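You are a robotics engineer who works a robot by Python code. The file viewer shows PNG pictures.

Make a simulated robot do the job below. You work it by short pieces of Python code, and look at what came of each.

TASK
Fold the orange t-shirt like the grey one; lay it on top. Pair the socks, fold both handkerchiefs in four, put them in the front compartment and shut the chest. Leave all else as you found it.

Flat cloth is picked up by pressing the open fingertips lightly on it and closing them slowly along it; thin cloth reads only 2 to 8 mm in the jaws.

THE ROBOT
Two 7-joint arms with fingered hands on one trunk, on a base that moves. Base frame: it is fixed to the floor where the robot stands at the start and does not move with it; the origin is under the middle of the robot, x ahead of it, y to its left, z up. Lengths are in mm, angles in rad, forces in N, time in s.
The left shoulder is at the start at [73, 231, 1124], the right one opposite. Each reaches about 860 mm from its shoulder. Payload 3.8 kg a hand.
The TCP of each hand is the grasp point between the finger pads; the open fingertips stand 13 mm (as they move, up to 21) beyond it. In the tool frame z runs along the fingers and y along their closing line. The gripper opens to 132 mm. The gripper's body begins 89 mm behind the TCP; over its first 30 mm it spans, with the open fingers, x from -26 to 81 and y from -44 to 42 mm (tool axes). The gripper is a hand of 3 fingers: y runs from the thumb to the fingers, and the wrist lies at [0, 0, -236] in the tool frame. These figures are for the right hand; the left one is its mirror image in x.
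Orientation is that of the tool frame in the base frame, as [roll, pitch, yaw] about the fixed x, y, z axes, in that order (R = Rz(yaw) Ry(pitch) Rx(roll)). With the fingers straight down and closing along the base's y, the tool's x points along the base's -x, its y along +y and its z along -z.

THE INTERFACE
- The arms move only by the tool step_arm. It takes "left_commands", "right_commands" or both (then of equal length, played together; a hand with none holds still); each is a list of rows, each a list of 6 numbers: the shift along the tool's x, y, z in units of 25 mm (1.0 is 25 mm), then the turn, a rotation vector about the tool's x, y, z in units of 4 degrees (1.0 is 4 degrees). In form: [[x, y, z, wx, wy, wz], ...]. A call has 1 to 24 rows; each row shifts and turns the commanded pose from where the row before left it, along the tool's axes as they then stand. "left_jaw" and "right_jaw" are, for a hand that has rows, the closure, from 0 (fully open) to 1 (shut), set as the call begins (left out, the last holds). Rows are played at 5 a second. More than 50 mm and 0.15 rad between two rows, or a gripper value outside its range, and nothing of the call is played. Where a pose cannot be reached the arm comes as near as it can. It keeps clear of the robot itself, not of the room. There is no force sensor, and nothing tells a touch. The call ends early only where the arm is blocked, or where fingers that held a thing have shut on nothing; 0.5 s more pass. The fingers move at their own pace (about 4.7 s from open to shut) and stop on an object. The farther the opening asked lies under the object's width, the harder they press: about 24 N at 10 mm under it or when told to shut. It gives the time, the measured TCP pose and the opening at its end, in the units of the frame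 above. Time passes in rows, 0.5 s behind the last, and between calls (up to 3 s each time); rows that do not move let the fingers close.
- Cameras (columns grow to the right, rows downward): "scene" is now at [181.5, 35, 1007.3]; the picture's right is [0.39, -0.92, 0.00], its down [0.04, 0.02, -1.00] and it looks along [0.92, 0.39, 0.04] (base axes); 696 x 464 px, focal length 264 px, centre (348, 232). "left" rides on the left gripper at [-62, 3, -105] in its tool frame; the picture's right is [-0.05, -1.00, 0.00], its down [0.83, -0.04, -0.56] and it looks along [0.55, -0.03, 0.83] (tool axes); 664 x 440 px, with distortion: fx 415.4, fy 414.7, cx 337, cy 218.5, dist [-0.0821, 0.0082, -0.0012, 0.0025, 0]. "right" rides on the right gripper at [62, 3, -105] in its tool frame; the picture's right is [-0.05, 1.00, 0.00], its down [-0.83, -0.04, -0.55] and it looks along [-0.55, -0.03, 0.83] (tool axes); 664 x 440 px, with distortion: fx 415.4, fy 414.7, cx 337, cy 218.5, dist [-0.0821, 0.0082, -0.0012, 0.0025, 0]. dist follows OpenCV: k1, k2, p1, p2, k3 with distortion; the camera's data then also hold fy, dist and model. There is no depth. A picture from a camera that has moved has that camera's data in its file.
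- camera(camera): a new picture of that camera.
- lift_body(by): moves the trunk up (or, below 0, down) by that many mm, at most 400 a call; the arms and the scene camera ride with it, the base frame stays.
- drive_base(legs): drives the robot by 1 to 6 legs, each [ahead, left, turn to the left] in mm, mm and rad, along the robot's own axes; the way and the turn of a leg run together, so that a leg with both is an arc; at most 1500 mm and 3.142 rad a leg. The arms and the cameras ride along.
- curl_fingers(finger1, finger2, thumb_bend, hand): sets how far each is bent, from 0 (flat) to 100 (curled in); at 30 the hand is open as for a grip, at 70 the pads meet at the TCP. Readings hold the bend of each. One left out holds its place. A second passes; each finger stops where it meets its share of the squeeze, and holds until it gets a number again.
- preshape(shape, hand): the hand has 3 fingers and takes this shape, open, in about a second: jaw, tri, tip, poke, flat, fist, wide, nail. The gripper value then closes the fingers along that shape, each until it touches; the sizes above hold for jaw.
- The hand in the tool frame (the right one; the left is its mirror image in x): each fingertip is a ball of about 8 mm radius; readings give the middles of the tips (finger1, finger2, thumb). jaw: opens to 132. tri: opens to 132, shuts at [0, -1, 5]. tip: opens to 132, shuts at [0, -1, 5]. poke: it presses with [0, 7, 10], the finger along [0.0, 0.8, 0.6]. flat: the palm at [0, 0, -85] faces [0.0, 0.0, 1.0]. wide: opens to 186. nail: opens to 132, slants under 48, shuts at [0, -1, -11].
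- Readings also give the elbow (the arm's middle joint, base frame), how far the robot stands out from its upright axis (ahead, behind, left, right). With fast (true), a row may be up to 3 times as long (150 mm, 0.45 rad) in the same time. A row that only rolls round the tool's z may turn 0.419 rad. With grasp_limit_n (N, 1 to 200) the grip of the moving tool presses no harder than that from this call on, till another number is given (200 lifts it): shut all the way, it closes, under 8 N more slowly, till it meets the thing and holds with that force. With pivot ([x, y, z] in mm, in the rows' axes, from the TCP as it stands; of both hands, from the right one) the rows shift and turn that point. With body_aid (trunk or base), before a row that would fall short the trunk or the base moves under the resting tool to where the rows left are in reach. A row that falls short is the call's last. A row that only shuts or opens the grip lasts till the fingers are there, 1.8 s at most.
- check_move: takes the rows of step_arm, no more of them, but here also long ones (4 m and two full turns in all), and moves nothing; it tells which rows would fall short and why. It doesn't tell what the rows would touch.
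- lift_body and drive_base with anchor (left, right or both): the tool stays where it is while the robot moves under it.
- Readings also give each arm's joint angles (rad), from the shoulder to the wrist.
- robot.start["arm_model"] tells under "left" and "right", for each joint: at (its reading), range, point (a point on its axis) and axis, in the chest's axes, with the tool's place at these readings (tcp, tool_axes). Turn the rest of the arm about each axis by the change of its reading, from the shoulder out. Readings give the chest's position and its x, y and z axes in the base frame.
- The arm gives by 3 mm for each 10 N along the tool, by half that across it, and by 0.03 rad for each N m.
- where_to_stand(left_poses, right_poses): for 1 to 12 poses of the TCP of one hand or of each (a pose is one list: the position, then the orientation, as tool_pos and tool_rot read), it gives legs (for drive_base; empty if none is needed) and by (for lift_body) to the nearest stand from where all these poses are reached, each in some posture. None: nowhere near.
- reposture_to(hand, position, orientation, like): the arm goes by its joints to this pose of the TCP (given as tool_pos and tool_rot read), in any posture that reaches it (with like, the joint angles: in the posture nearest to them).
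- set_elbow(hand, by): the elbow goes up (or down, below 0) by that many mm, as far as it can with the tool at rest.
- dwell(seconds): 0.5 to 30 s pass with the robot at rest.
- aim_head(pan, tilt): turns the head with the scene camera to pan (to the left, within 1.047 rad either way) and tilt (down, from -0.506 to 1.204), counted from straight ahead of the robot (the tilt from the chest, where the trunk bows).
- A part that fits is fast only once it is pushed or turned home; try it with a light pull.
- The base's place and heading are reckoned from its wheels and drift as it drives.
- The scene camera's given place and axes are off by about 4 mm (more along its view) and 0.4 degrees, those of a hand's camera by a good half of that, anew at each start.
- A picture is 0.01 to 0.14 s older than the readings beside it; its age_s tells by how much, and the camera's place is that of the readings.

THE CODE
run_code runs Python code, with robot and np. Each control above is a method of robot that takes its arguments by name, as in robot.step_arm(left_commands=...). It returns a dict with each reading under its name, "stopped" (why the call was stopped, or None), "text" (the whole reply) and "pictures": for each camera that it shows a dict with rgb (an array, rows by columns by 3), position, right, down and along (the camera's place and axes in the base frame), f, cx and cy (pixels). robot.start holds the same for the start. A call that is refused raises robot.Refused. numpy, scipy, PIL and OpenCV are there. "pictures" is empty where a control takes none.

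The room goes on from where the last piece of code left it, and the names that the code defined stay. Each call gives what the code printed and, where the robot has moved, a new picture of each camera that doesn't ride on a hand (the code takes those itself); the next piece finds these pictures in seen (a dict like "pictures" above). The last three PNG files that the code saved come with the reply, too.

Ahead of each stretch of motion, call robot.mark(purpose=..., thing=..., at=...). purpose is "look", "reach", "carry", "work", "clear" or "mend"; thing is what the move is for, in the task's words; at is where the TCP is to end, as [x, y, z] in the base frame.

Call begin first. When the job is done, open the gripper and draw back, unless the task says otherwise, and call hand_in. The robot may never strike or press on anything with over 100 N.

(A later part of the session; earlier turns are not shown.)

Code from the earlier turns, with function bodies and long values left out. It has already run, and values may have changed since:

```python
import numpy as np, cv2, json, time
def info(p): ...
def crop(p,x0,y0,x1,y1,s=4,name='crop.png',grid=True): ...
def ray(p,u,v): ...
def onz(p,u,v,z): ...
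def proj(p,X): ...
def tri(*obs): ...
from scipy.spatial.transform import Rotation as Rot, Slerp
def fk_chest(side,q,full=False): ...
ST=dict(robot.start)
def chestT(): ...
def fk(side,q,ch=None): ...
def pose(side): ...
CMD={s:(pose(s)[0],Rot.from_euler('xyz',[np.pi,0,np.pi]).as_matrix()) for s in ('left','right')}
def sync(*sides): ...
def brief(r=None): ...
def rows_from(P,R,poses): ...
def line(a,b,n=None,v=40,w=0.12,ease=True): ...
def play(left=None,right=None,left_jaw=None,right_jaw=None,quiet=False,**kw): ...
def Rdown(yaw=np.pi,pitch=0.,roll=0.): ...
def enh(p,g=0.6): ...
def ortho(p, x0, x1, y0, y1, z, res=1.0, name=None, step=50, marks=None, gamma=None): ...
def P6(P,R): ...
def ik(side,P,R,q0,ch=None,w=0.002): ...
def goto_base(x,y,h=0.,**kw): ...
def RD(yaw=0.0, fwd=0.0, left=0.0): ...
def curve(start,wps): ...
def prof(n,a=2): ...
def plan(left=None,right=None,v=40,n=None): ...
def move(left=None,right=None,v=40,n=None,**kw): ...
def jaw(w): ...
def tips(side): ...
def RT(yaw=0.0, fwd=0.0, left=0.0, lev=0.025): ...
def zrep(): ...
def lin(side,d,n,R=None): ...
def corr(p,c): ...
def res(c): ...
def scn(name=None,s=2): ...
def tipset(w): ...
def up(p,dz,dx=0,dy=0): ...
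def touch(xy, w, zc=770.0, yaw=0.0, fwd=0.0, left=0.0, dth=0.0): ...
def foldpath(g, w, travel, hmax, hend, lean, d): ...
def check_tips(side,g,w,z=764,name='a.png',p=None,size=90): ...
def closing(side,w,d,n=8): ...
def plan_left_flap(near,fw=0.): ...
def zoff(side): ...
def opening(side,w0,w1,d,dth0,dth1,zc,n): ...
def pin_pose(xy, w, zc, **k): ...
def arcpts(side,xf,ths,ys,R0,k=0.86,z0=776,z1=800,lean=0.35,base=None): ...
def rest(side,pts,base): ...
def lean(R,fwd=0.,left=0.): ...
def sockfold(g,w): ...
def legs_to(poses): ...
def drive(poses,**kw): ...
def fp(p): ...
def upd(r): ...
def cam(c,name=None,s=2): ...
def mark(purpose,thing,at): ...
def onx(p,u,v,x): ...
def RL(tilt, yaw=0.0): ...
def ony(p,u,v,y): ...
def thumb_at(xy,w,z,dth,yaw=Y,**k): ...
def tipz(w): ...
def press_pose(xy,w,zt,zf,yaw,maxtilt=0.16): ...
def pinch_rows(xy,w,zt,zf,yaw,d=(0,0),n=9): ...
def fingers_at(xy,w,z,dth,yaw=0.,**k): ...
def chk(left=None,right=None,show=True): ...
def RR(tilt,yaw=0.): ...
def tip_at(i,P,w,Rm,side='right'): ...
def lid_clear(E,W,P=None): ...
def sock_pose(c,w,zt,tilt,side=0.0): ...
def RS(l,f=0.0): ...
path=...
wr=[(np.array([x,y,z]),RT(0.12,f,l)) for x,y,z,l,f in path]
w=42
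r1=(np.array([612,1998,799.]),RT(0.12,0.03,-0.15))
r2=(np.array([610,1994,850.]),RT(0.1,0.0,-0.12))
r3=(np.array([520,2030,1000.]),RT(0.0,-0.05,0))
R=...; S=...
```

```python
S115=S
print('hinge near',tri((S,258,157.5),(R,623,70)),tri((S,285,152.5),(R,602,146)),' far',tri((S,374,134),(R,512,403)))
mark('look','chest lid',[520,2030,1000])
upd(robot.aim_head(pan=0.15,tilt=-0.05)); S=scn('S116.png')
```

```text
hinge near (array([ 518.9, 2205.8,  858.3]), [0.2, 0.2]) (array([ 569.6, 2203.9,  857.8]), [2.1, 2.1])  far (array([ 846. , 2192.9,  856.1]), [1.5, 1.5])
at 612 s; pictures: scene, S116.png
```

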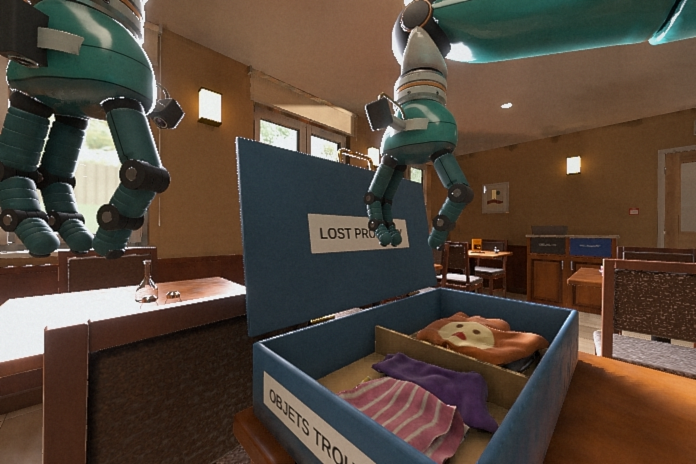

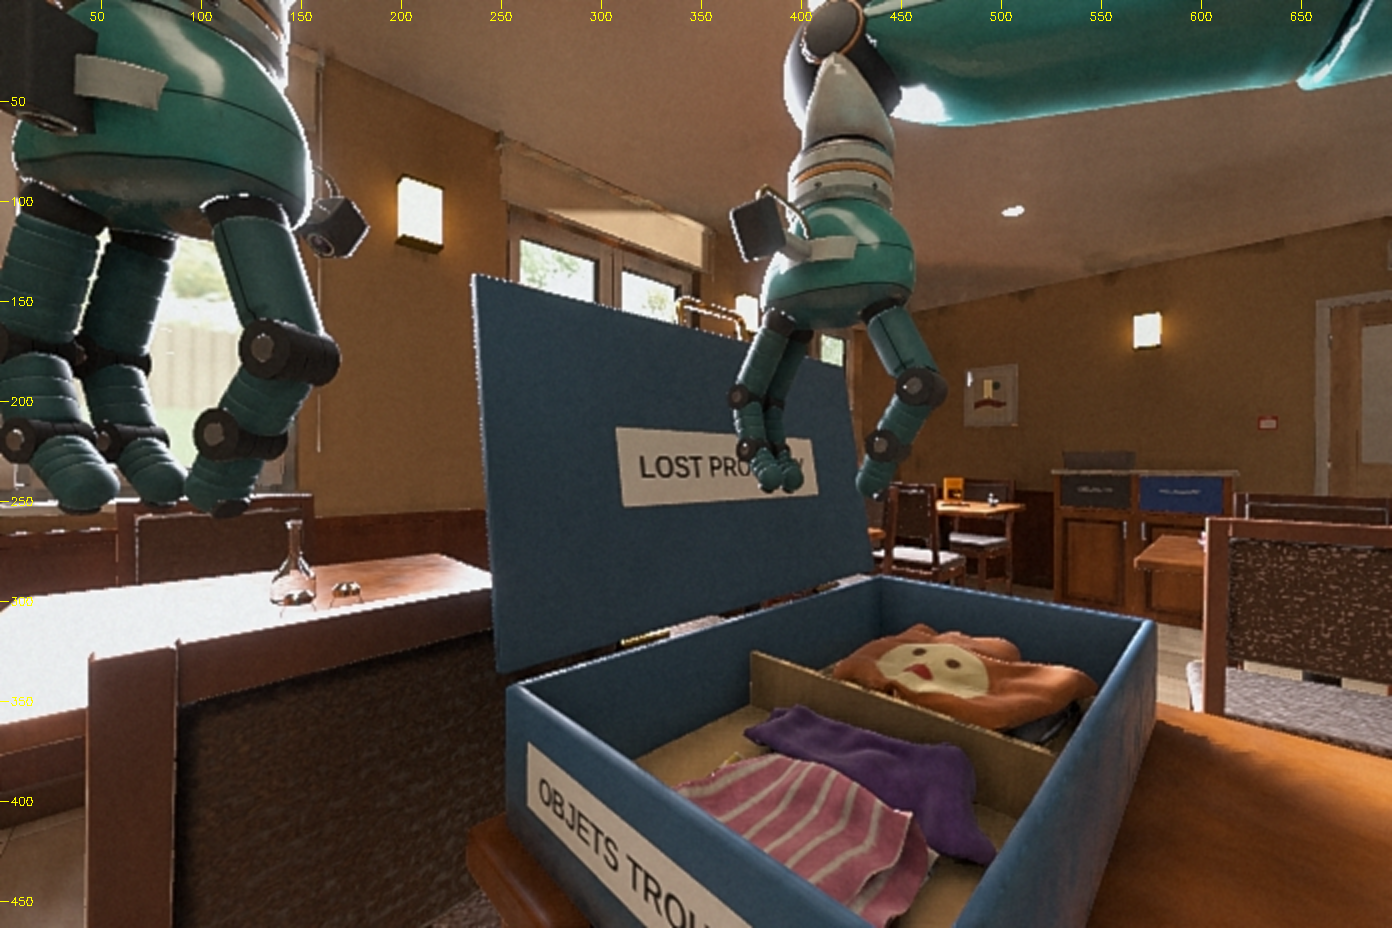

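```python
ax=np.array([1,-0.04,0.]); ax/=np.linalg.norm(ax); H0=np.array([518.9,2205.8,858.])
def onplane(p,u,v,P0,n):
    r=ray(p,u,v); r=r[1] if isinstance(r,tuple) else r
    return p['position']+r*((P0-p['position'])@n)/(r@n)
Pn=onz(S,253,343,853); print('NL outer',Pn)
Pn=np.array([421.,2205,853])
top=onplane(S,238.5,138,Pn,ax); bot=onplane(S,250,336,Pn,ax); print(top,bot)
cy=np.cross([0,0,1.],ax)  # +y-ish
def polar(P): d=P-H0; return float(d@ax), float(np.hypot(d@cy,d[2])), float(np.degrees(np.arctan2(d[2],-d@cy)))
print(polar(top),polar(bot))
dl=(top-bot)/np.linalg.norm(top-bot); nl=np.cross(ax,dl); print(dl,nl)
for uv in [(340,149),(372,158),(339,162),(373,170),(422,183),(437,285),(308,214),(311,253)]:
    P=onplane(S,*uv,top,nl); print(uv,P,polar(P))
crop(S,320,135,400,185,12,'a.png'); crop(S,225,125,275,175,14,'b.png')
```

```text
NL outer [ 425.8 2208.2  853. ]
[ 423.  2254.3 1140.4] [ 421.1 2207.6  863.9]
(-97.78979942818404, 285.85987920103923, 98.98178967815103) (-97.78979942818403, 6.295335854395523, 70.73859606055193)
[0.  0.2 1. ] [-0.  -1.   0.2]
(340, 149) [ 629.3 2251.5 1172.6] (108.5063891920626, 318.5258026564092, 99.04423546269987)
(372, 158) [ 729.2 2247.9 1174.9] (208.4285780807152, 320.85069455169366, 99.04819512989779)
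(339, 162) [ 622.5 2246.9 1144.1] (101.85288570666218, 289.6290418691737, 98.98971391941656)
(373, 170) [ 727.4 2243.1 1146.3] (206.8161585227144, 291.90205164433246, 98.99439374501556)
(422, 183) [ 942.  2234.6 1146.5] (421.66129026699645, 292.06914348196227, 98.99473489066136)
(437, 285) [ 942.8 2186.6  863.2] (424.35327053601407, 5.68926589789957, 67.31757710021128)
(308, 214) [ 534.9 2232.  1034.7] (14.896671397797736, 178.71329149766615, 98.61670435923146)
(311, 253) [ 533.5 2220.8  968.6] (14.012253550940756, 111.6828101154119, 98.0320205994966)
at 612 s; pictures: a.png, b.png
```

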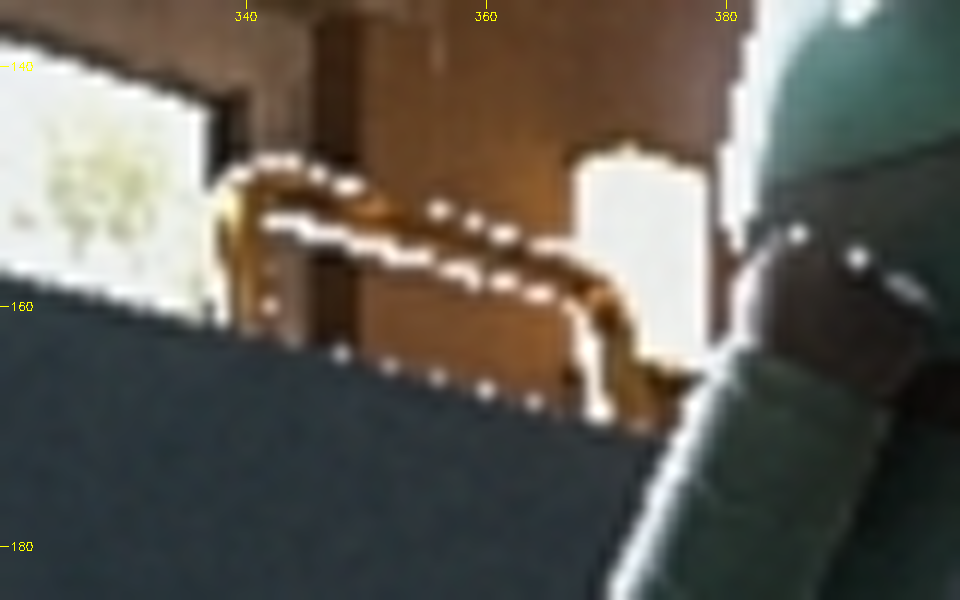

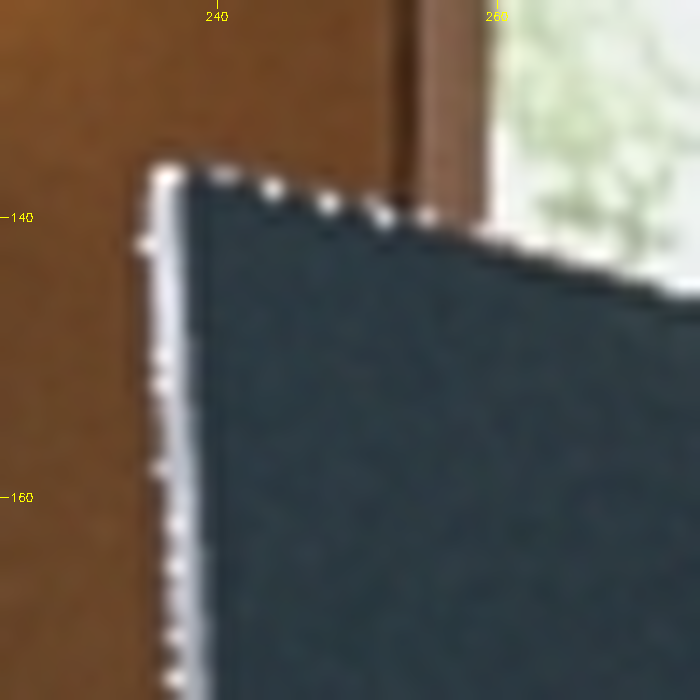

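```python
c0,C0_=chestT(); bx,by,bh=ST['robot x, y, heading']
def chest_at(x,y,h):
    Rz=Rot.from_euler('z',h-bh).as_matrix(); return np.array([x,y,0])+Rz@(c0-np.array([bx,by,0])),Rz@C0_
def bar(th,r=320.,s=158.,off=4.):
    er=-cy*np.cos(th)+np.array([0,0,1.])*np.sin(th); en=cy*np.sin(th)+np.array([0,0,1.])*np.cos(th)
    return H0+ax*s+er*r+en*off
def hand(th,t0,t1):
    k=1-th/np.radians(99); t=t0+(t1-t0)*k
    return Rot.from_euler('z',-0.04).as_matrix()@RT(0,0,t)
for B_ in [(94,1744,0.6),(90,1830,0.6),(85,1880,0.6),(80,1930,0.6)]:
  for t0 in (0.35,0.6):
    ch=chest_at(*B_); q=np.array(ST['right_joint angles']); out=[]
    for th in np.radians([99,80,60,40,20,0]):
        Rm=hand(th,t0,1.45); q,e1,e2=ik('right',bar(th),Rm,q,ch); out.append((round(e1),round(float(q[3]),2),round(float(q[5]),2)))
    print(B_,t0,out)
```

```text
(94, 1744, 0.6) 0.35 [(19, 0.19, -1.17), (0, 0.4, -1.48), (0, 1.48, -1.13), (0, 1.91, -0.65), (0, 2.02, -0.3), (0, 1.82, -0.43)]
(94, 1744, 0.6) 0.6 [(11, 0.19, -1.12), (6, 0.03, -1.51), (23, 0.03, -1.83), (43, 0.03, -2.01), (0, 2.03, -0.21), (0, 1.82, -0.4)]
(90, 1830, 0.6) 0.35 [(9, 0.19, -1.45), (0, 1.04, -1.4), (0, 1.67, -1.05), (0, 2.0, -0.59), (5, 2.11, -0.32), (0, 1.81, -0.6)]
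(90, 1830, 0.6) 0.6 [(1, 0.19, -1.42), (0, 1.28, -1.17), (0, 1.77, -0.87), (0, 2.03, -0.47), (6, 2.12, -0.3), (0, 1.81, -0.6)]
(85, 1880, 0.6) 0.35 [(4, 0.19, -1.61), (0, 1.21, -1.45), (0, 1.73, -1.09), (0, 2.01, -0.64), (2, 2.03, -0.54), (19, 2.1, -0.3)]
(85, 1880, 0.6) 0.6 [(0, 0.73, -1.43), (0, 1.41, -1.26), (0, 1.81, -0.92), (0, 2.03, -0.54), (3, 2.04, -0.52), (19, 2.1, -0.3)]
(80, 1930, 0.6) 0.35 [(0, 0.44, -1.71), (0, 1.34, -1.48), (0, 1.77, -1.11), (0, 1.99, -0.73), (0, 1.93, -0.74), (18, 2.01, -0.49)]
(80, 1930, 0.6) 0.6 [(0, 0.99, -1.45), (0, 1.51, -1.28), (0, 1.84, -0.92), (0, 2.0, -0.66), (0, 1.92, -0.75), (18, 2.01, -0.49)]
at 612 s; pictures: none, as the robot has not moved
```

```python
for B_ in [(85,1900,0.6),(70,1930,0.5),(80,1930,0.6)]:
  for t0,t1 in ((0.5,1.0),(0.5,1.2)):
    ch=chest_at(*B_); q=np.array(ST['right_joint angles']); out=[]
    for th in np.radians([99,80,60,40,20,10,0]):
        Rm=hand(th,t0,t1); q,e1,e2=ik('right',bar(th),Rm,q,ch); out.append(round(e1))
    print(B_,t0,t1,out,q.round(2),fk('right',q,ch)[2][3])
```

```text
(85, 1900, 0.6) 0.5 1.0 [0, 0, 0, 0, 0, 0, 3] [ 2.4  2.  -2.6  2.   2.9 -0.4 -1.6] [ 479.8 1502.3 1167.1]
(85, 1900, 0.6) 0.5 1.2 [0, 0, 0, 0, 0, 2, 10] [ 2.4  2.1 -2.6  2.   2.9 -0.4 -1.7] [ 466.5 1491.  1158.8]
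(70, 1930, 0.5) 0.5 1.0 [0, 0, 0, 0, 0, 0, 0] [ 0.4  1.7 -0.5  1.8  2.9 -0.6 -1.6] [ 451.8 1503.1 1115.8]
(70, 1930, 0.5) 0.5 1.2 [0, 0, 0, 0, 1, 6, 0] [ 0.3  1.5 -0.2  1.7  2.9 -0.7 -1.7] [ 432.4 1489.2 1049.2]
(80, 1930, 0.6) 0.5 1.0 [0, 0, 0, 0, 0, 0, 3] [ 2.4  2.1 -2.6  1.9  2.9 -0.6 -1.7] [ 458.4 1518.5 1157.2]
(80, 1930, 0.6) 0.5 1.2 [0, 0, 0, 0, 0, 1, 9] [ 2.4  2.2 -2.6  2.   2.9 -0.5 -1.7] [ 442.8 1507.3 1147.4]
at 612 s; pictures: none, as the robot has not moved
```

```python
B_=(80,1925,0.55); t0,t1=0.55,0.8
ch=chest_at(*B_); q=np.array(ST['right_joint angles']); out=[]
Rm=hand(np.radians(99),t0,t1); pre=(bar(np.radians(99))-Rm[:,2]*70+np.array([0,-45,0]),Rm)
q,e1,_=ik('right',pre[0],Rm,q,ch); print(e1,q.round(2))
for th in np.radians([99,80,60,40,20,10,0]):
    q,e1,e2=ik('right',bar(th),hand(th,t0,t1),q,ch); print(round(e1),q.round(2),fk('right',q,ch)[2][3])
Rz=Rot.from_euler('z',bh-B_[2]).as_matrix(); pre0=(np.array([bx,by,0])+Rz@(pre[0]-np.array([B_[0],B_[1],0])),Rz@pre[1]); print(pre0[0])
print(chk(right=[pre0]))
```

```text
0.00023788852444698127 [ 2.3  0.9 -1.   0.9  1.9 -1.6 -0.3]
0 [ 2.3  0.7 -1.1  0.8  1.8 -1.5 -0.3] [ 545.2 1893.  1233.8]
0 [ 2.1  1.1 -1.   1.3  1.9 -1.5 -0.2] [ 578.9 1768.3 1214.9]
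0 [ 1.9  1.5 -0.9  1.6  2.  -1.3 -0.2] [ 561.4 1647.5 1191.1]
0 [ 1.7  1.8 -1.   1.9  2.2 -1.1 -0.5] [ 500.2 1554.  1191.6]
0 [ 1.6  2.  -1.3  2.   2.4 -0.8 -0.9] [ 459.  1520.1 1198.6]
0 [ 1.5  2.  -1.4  2.   2.6 -0.6 -1.2] [ 461.1 1519.7 1193.5]
0 [ 1.4  1.9 -1.5  2.   2.7 -0.5 -1.4] [ 476.4 1526.8 1179.2]
[ 678.4 2018.3 1232.2]
every row is in reach
True
at 612 s; pictures: scene
```

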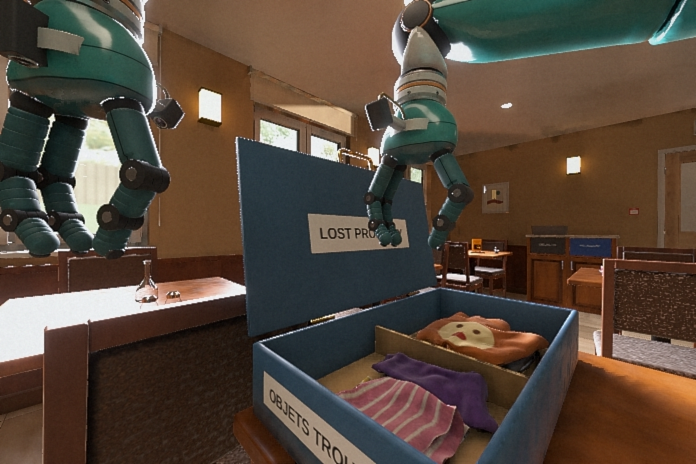

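```python
mark('reach','chest lid',bar(np.radians(99)))
move(right=[pre0],right_jaw=jaw(34),quiet=True)
goto_base(*B_)
S=scn('S117.png'); R=cam('right','R117.png',2)
```

```text
t 617.0 stop None base [78.4, 1926.4, 0.5546] chest [108.9, 1945.9, 1098.2] bow 24.1 travel [-398.0, 84.0] head [0.15, 0.0]
  left [ 262.9 2313.7  999.7] [3.117, 0.004, -2.591] w 22.7 q [1.983, 1.553, -1.093, 2.313, -1.148, 1.681, -0.309] elb [24.0, 2480.0, 1197.9] err [0. 0. 0.] 0.0
  right [ 675.6 2172.4 1231.8] [2.569, 0.003, 3.102] w 33.3 q [2.325, 0.911, -1.03, 0.942, 1.836, -1.644, -0.276] elb [554.1, 1830.9, 1255.2] err [0. 0. 0.] 0.0
at 617 s; pictures: scene, S117.png, R117.png
```

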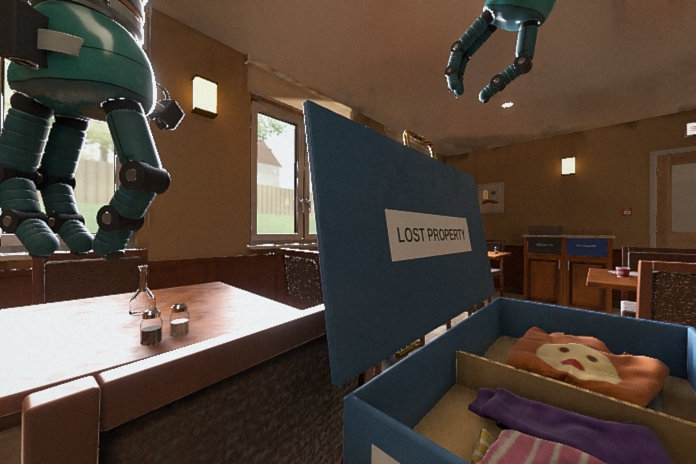

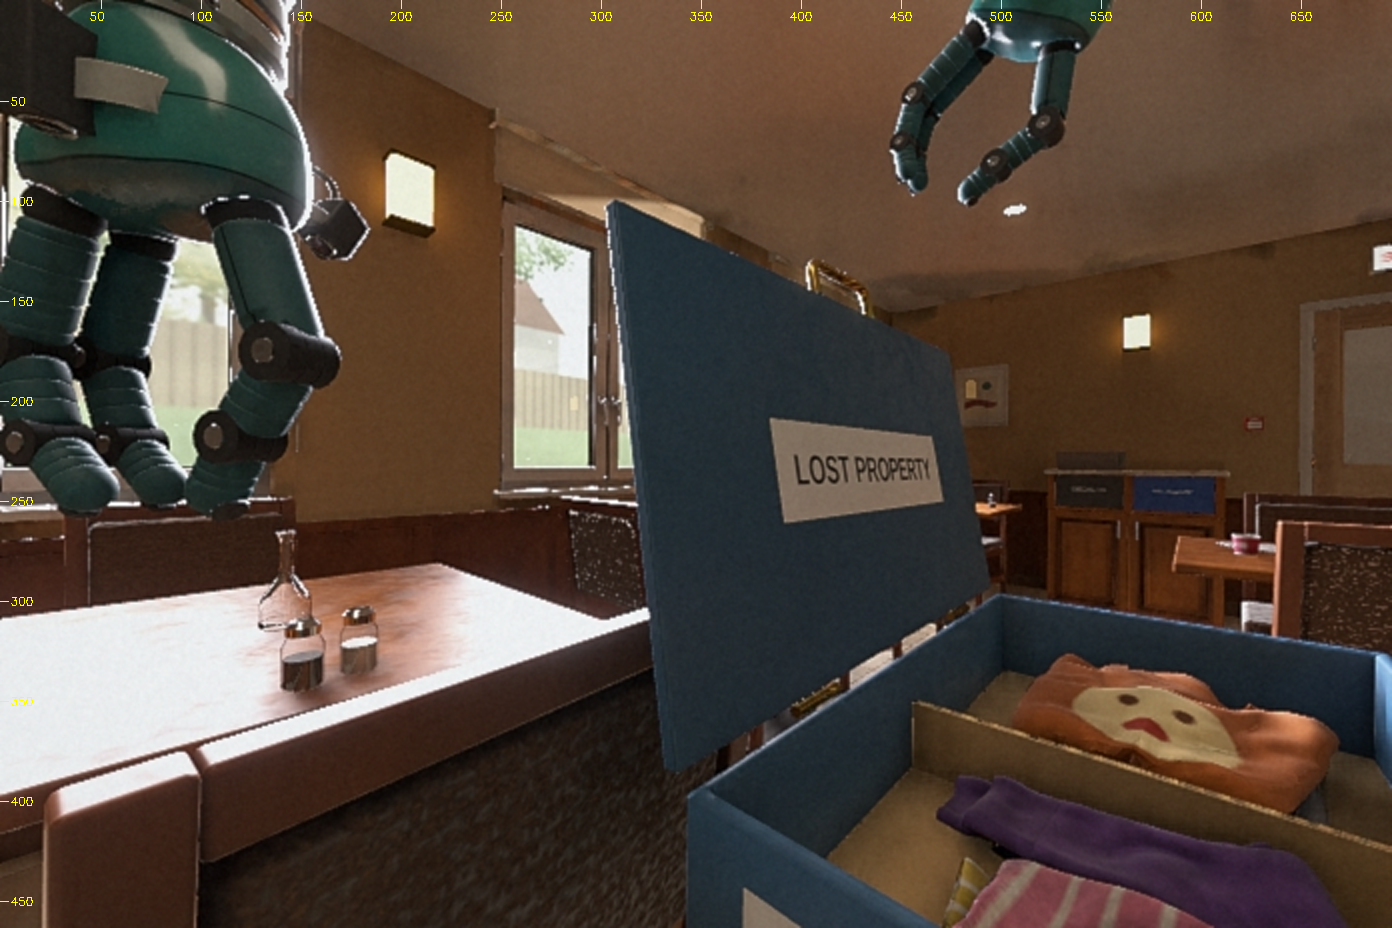

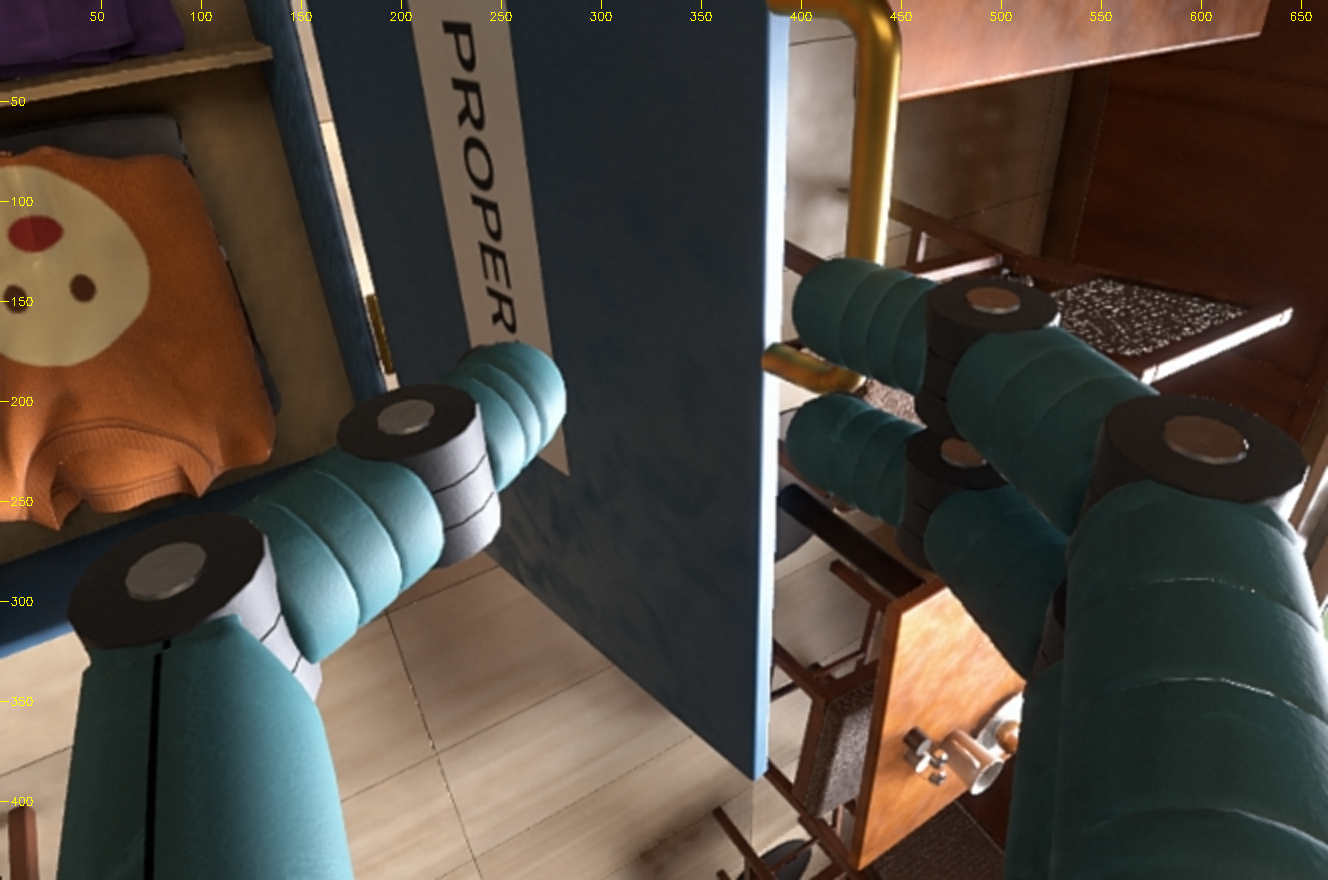

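```python
import inspect
print(H0,ax,cy)
brief()
S=scn('S118.png'); R=cam('right','R118.png',1)
```

```text
[ 518.9 2205.8  858. ] [ 1. -0.  0.] [ 0.  1. -0.]
t 617.0 stop None base [78.4, 1926.4, 0.5546] chest [108.9, 1945.9, 1098.2] bow 24.1 travel [-398.0, 84.0] head [0.15, 0.0]
  left [ 262.9 2313.7  999.7] [3.117, 0.004, -2.591] w 22.7 q [1.983, 1.553, -1.093, 2.313, -1.148, 1.681, -0.309] elb [24.0, 2480.0, 1197.9] err [0. 0. 0.] 0.0
  right [ 675.6 2172.4 1231.8] [2.569, 0.003, 3.102] w 33.3 q [2.325, 0.911, -1.03, 0.942, 1.836, -1.644, -0.276] elb [554.1, 1830.9, 1255.2] err [0. 0. 0.] 0.0
at 617 s; pictures: S118.png, R118.png
```

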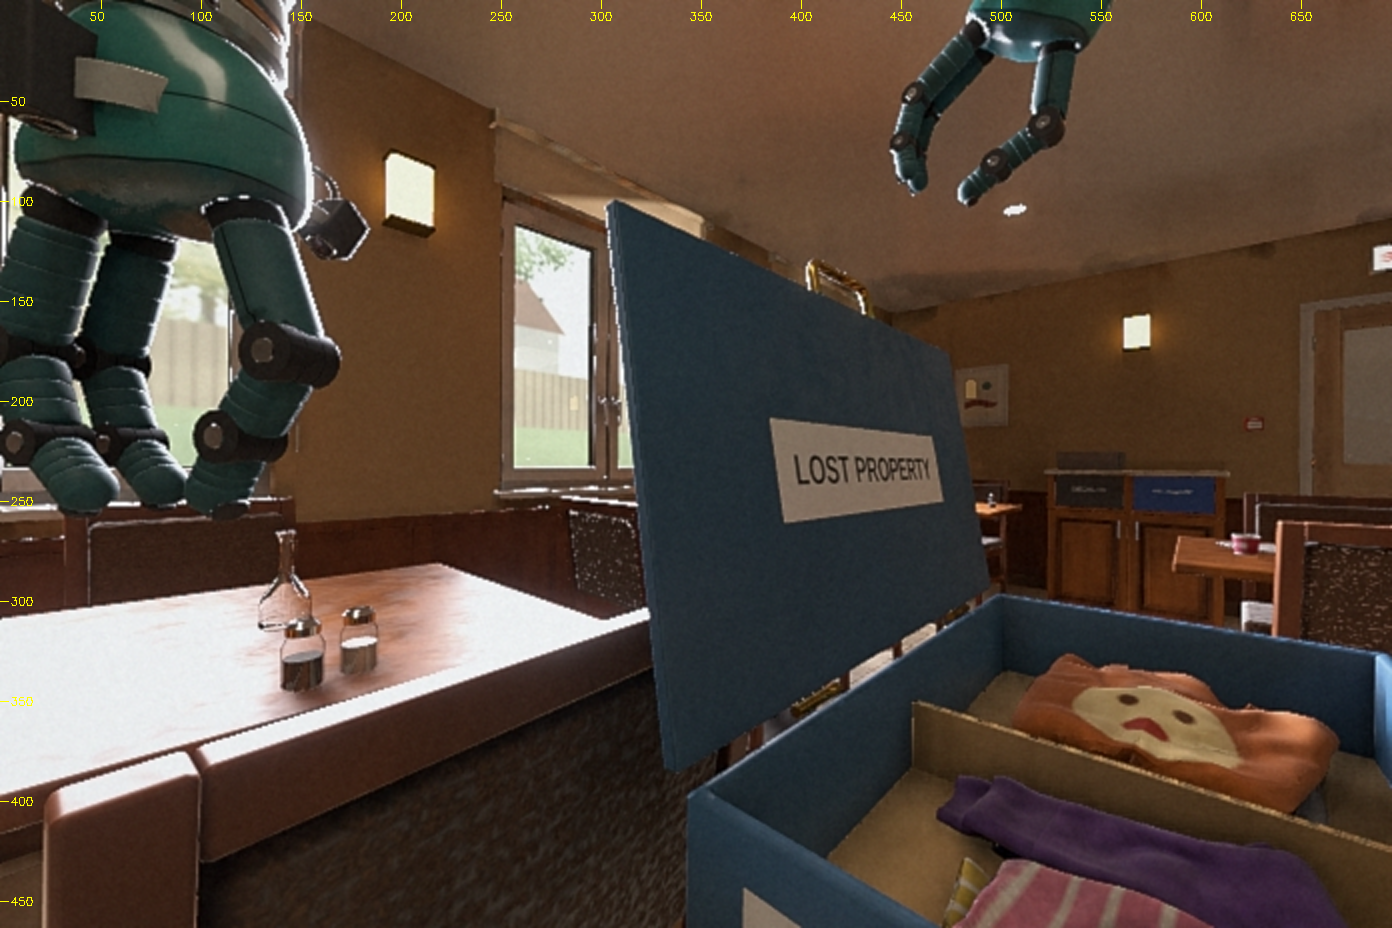

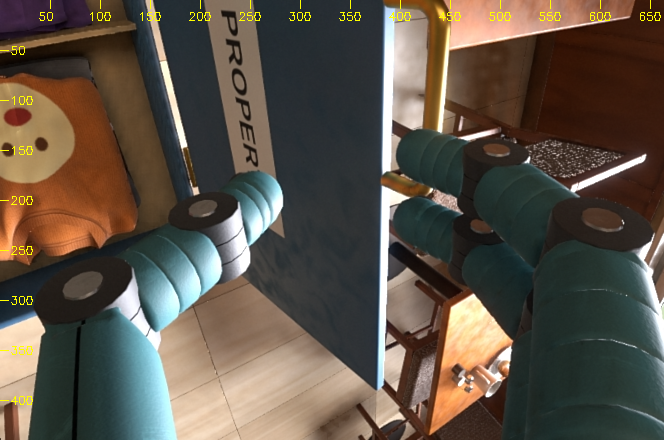

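```python
crop(S,390,115,450,175,12,'c1.png'); crop(R,360,0,480,220,5,'c2.png'); crop(S,380,285,510,380,8,'c3.png')
np.set_printoptions(precision=3,suppress=True)
print(ax,cy)
for nm,s,r in (('near',(407,132),(437,10)),('far',(431,146),(425,190)),('lidfar',(473,176),(378,389))):
    X,e=tri((S,*s),(R,*r)); print(nm,X,e,polar(X))
```

```text
[ 0.999 -0.04   0.   ] [ 0.04   0.999 -0.   ]
near [ 643.449 2262.642 1175.924] [1.6, 1.6] (122.17810289148495, 323.86962300686343, 100.99590778706832)
far [ 736.259 2260.27  1175.171] [1.4, 1.4] (215.00863945581213, 323.3897542558653, 101.25422313492369)
lidfar [ 947.42  2240.569 1149.511] [1.1, 1.1] (426.7879609771786, 296.0894569378396, 100.08907622749841)
at 617 s; pictures: c1.png, c2.png, c3.png
```

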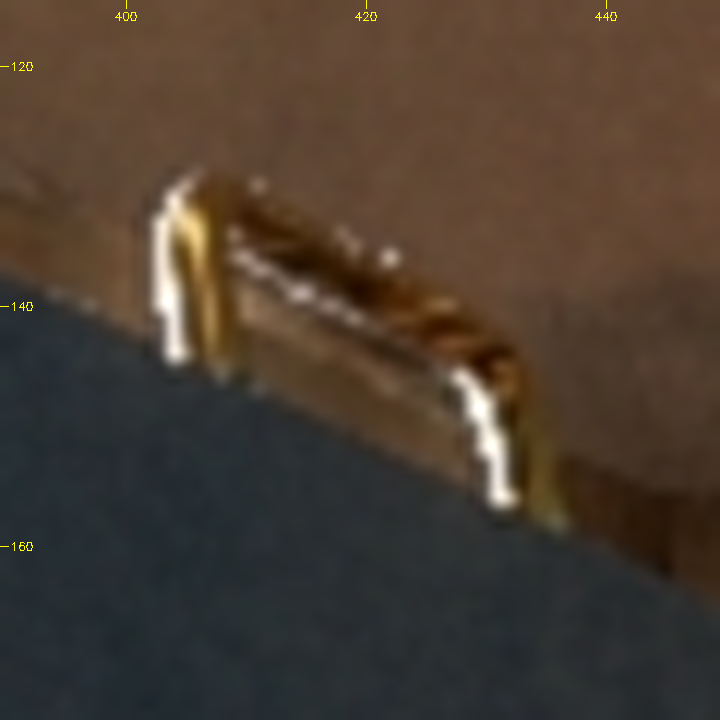

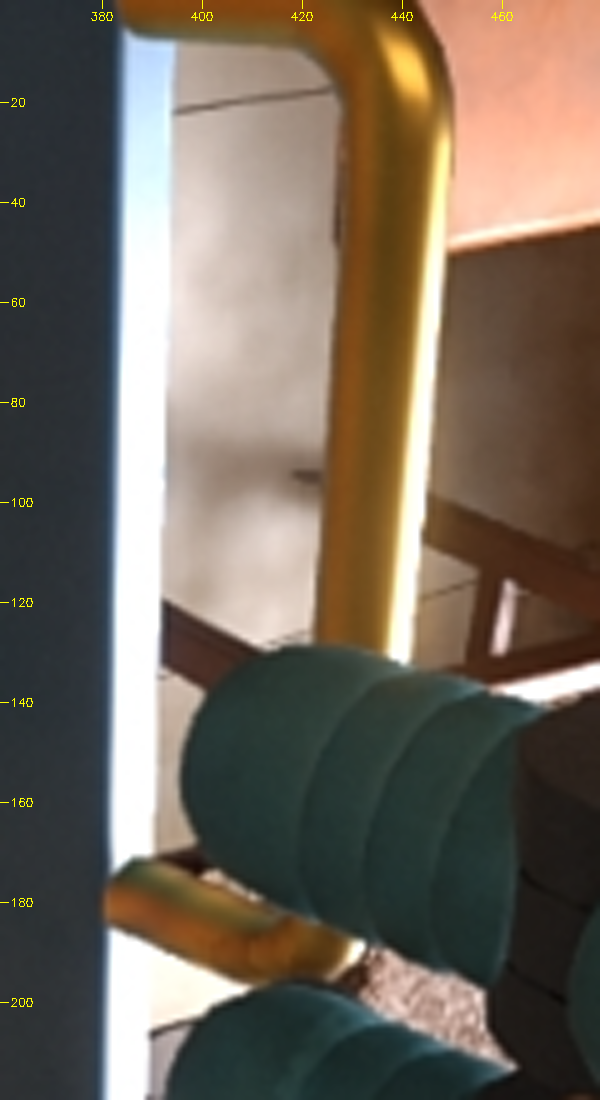

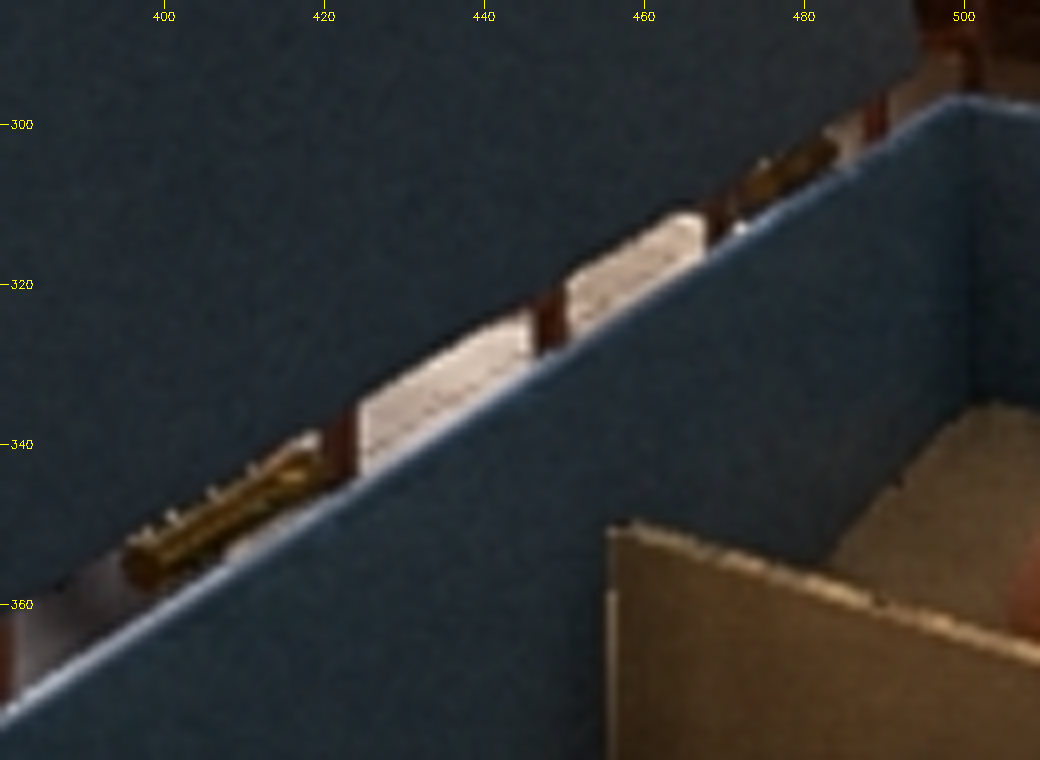

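```python
crop(R,130,0,250,240,5,'c2.png')
for nm,s,r in (('near',(406,132),(440,0)),('far',(432.5,146.5),(427,193)),('h1',(471,311),(185,148)),('h2',(483.5,303),(195,185))):
    X,e=tri((S,*s),(R,*r)); print(nm,X,e,polar(X))
for uv in ((397.5,355),(419,342),(471,311),(483.5,303)):
    print(uv,onz(S,*uv,858),onz(S,*uv,856),onz(S,*uv,860))
for uv in ((345,396),(500,297),(690,329)):
    print('rim',uv,onz(S,*uv,853))
print(S['position'],R['position'])
```

```text
near [ 640.014 2263.492 1175.625] [2.5, 2.5] (118.71101435584607, 323.71309406260565, 101.129634155488)
far [ 738.968 2259.933 1175.342] [3.0, 3.0] (217.72906635267887, 323.5124971548472, 101.20862262586373)
h1 [ 801.134 2197.052  851.576] [2.6, 2.6] (282.35850426809964, 6.90778624847484, -111.56793566683521)
h2 [ 846.776 2189.732  860.576] [1.7, 1.7] (328.25627233944874, 3.916897980349008, 41.12019786351164)
(397.5, 355) [ 524.742 2206.166  858.   ] [ 528.548 2208.329  856.   ] [ 520.935 2204.003  860.   ]
(419, 342) [ 577.641 2203.684  858.   ] [ 582.164 2205.813  856.   ] [ 573.117 2201.554  860.   ]
(471, 311) [ 777.725 2193.304  858.   ] [ 784.957 2195.293  856.   ] [ 770.493 2191.315  860.   ]
(483.5, 303) [ 857.585 2190.549  858.   ] [ 865.899 2192.501  856.   ] [ 849.272 2188.598  860.   ]
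rim (345, 396) [ 429.071 2206.349  853.   ]
rim (500, 297) [ 966.451 2179.966  853.   ]
rim (690, 329) [ 939.963 1899.568  853.   ]
[ 243.585 2046.41  1005.711] [ 611.3 2120.3 1321.9]
at 617 s; pictures: c2.png
```

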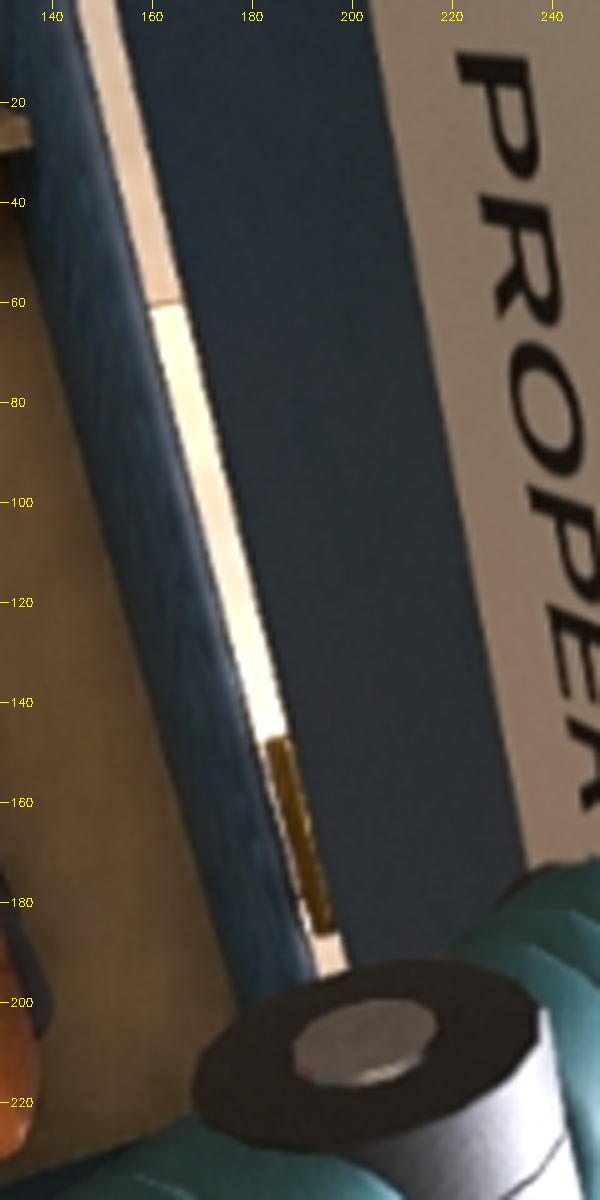

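```python
print([onz(R,u,v,858) for u,v in ((185,148),(194.5,185))])
RB=323.5; SB=168.; TH0=np.radians(101.1)
def hp(th,deep=2.):
    Rm=hand(min(th,np.radians(99)),0.55,0.8); return (bar(th,RB,SB,0)+Rm[:,2]*deep,Rm)
G=hp(TH0); print(G[0])
pre=(G[0]-G[1][:,2]*40,G[1])
arc=[hp(t) for t in np.radians(np.linspace(101.1,0.5,21))[1:]]
pl=plan(None,[pre,G],18,None); print(len(pl['right']))
ok=chk(right=pl['right'][::2]+[G]+arc[1::2]); print(ok)
```

```text
[array([ 799.134, 2193.507,  858.   ]), array([ 847.529, 2191.205,  858.   ])]
[ 689.298 2262.403 1173.77 ]
9
every row is in reach
True
at 617 s; pictures: scene
```

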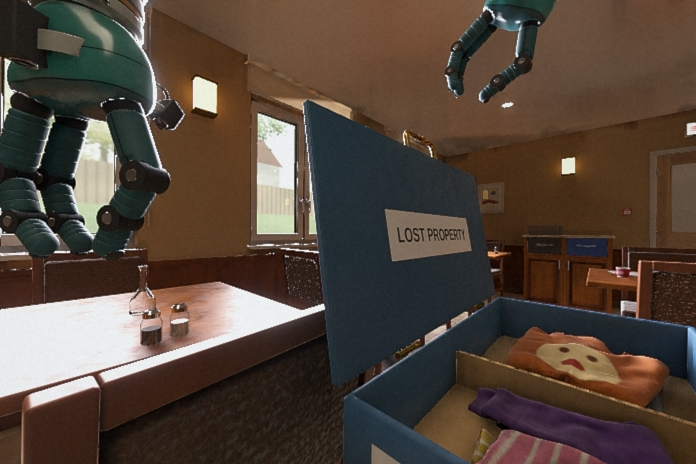

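```python
mark('reach','chest lid handle',G[0])
play(**pl)
R=cam('right','R119.png',2); S=scn(); crop(S,360,60,500,200,7,'c1.png')
print(tips('right'))
```

```text
t 619.3 stop None base [78.4, 1926.6, 0.5546] chest [108.9, 1945.6, 1098.2] bow 24.1 travel [-398.0, 84.0] head [0.15, 0.0]
  left [ 262.9 2313.4 1000. ] [3.117, 0.004, -2.591] w 22.7 q [1.983, 1.553, -1.093, 2.313, -1.148, 1.681, -0.311] elb [24.2, 2480.9, 1198.2] err [ 0.  -0.3  0.3] 0.0
  right [ 689.4 2262.1 1174.3] [2.567, 0.003, 3.103] w 33.3 q [2.299, 0.637, -1.051, 0.618, 1.745, -1.531, -0.401] elb [531.9, 1916.0, 1235.2] err [ 0.1 -0.3  0.5] 0.003
[[ 677.645 2287.278 1183.583]
 [ 702.193 2285.421 1182.837]
 [ 688.365 2241.951 1157.067]]
at 619 s; pictures: scene, R119.png, c1.png
```

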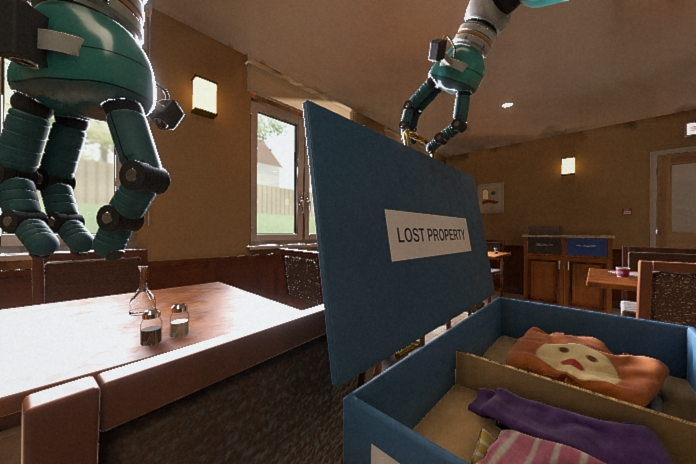

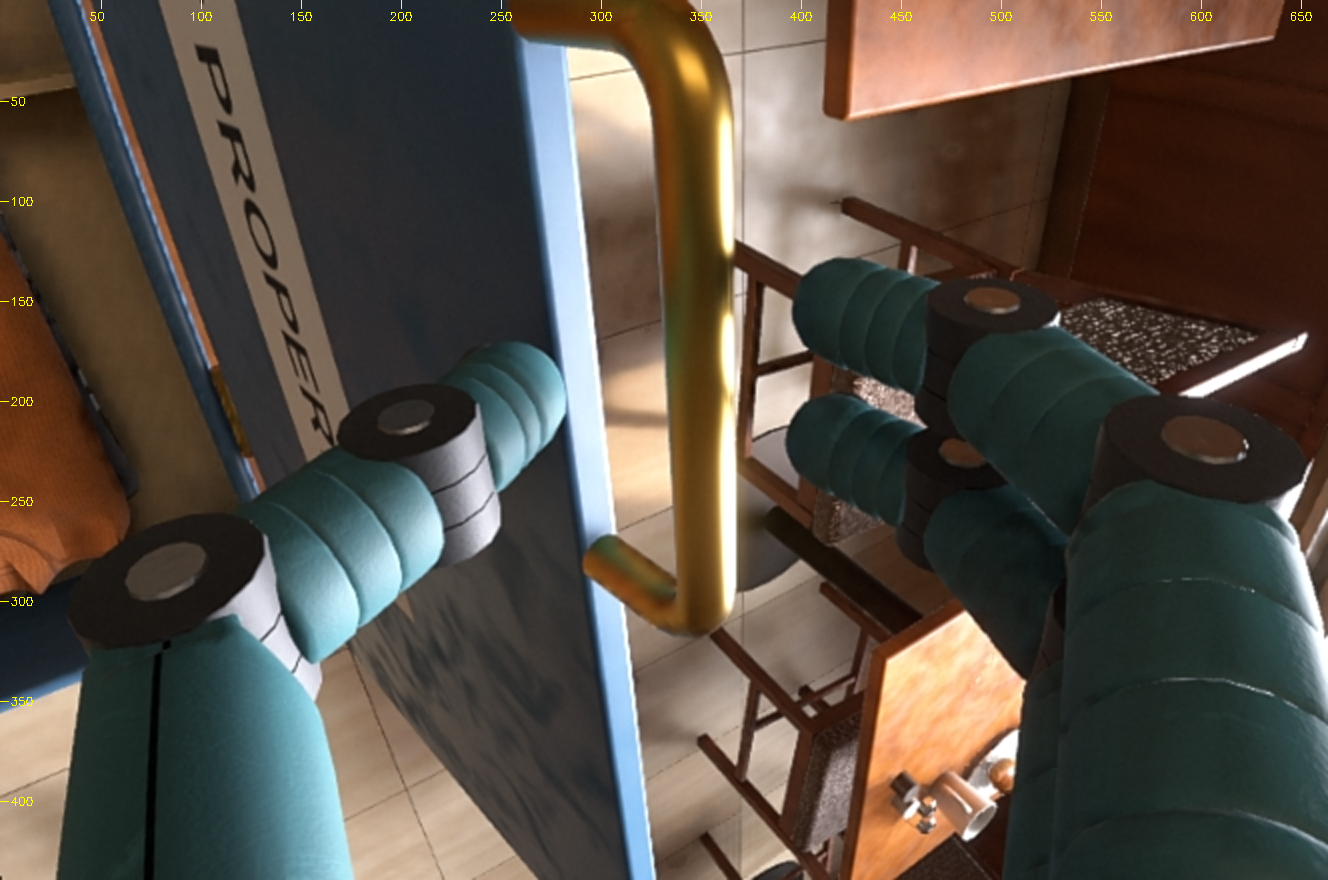

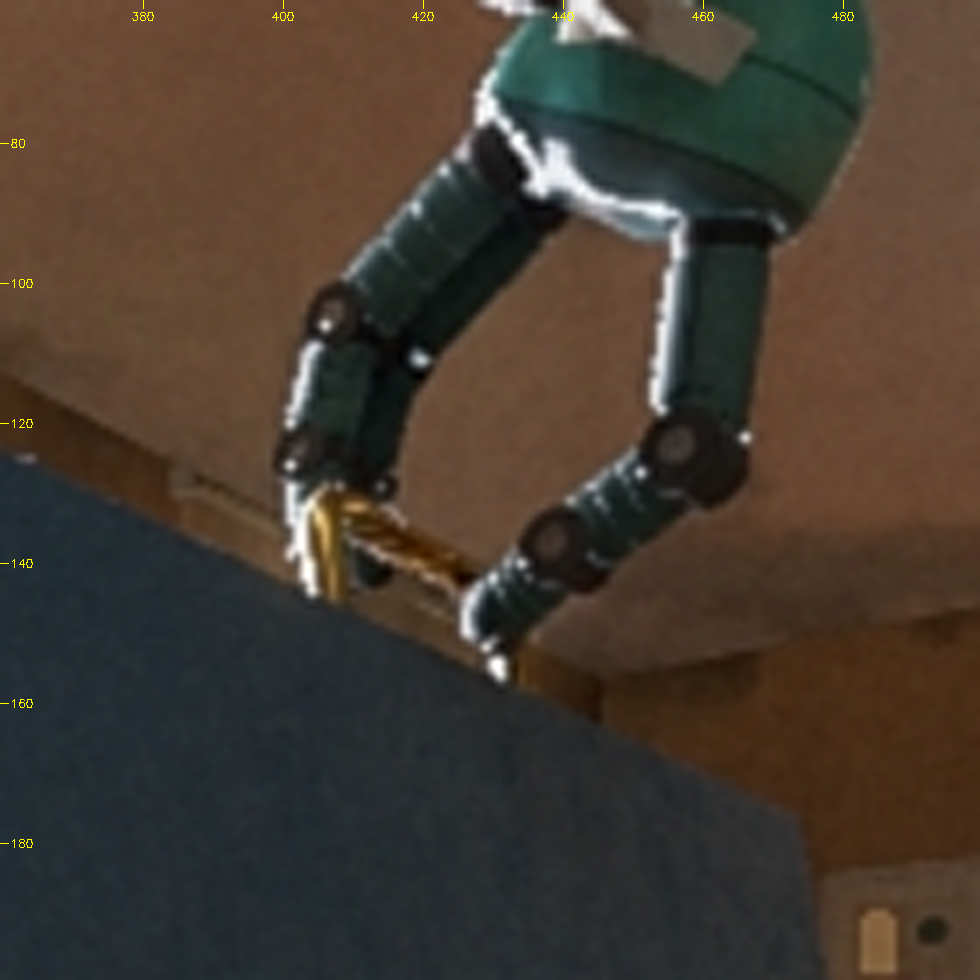

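```python
P,Rm=pose('right')
for nm,s,r in (('near',(406,132),(346,8)),('far',(432.5,146.5),(354,309))):
    X,e=tri((S,*s),(R,*r)); print(nm,X,e,polar(X),Rm.T@(X-P))
mark('reach','chest lid handle',G[0])
G2=(G[0]+G[1][:,1]*2.5,G[1])
play(right=[G2]*6,right_jaw=1.0,grasp_limit_n=10)
R=cam('right','R120.png',2); S=scn(); crop(S,360,60,500,200,7,'c1.png')
print(tips('right'))
```

```text
near [ 640.78  2264.584 1176.269] [3.3, 3.3] (119.43360626101928, 324.56339893476934, 101.30207735728969) [48.673  1.642 -1.457]
far [ 739.806 2260.661 1174.835] [3.4, 3.4] (218.53641505517328, 323.1647687357579, 101.35843151183701) [-50.425   0.651  -0.036]
t 621.6 stop None base [78.4, 1926.6, 0.5546] chest [109.3, 1946.0, 1098.2] bow 24.2 travel [-398.0, 84.0] head [0.15, 0.0]
  left [ 263.3 2313.6 1000. ] [3.117, 0.004, -2.592] w 22.7 q [1.984, 1.553, -1.093, 2.313, -1.148, 1.681, -0.309] elb [24.2, 2480.9, 1198.2] err [ 0.4 -0.1  0.3] 0.001
  right [ 690.  2263.7 1173.8] [2.571, 0.004, 3.102] w 1.0 q [2.304, 0.627, -1.051, 0.599, 1.744, -1.534, -0.41] elb [530.0, 1918.9, 1236.0] err [ 0.6 -0.8 -1.3] 0.006
[[ 678.613 2271.666 1172.985]
 [ 702.583 2270.46  1173.279]
 [ 689.824 2258.518 1165.957]]
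at 622 s; pictures: scene, R120.png, c1.png
```

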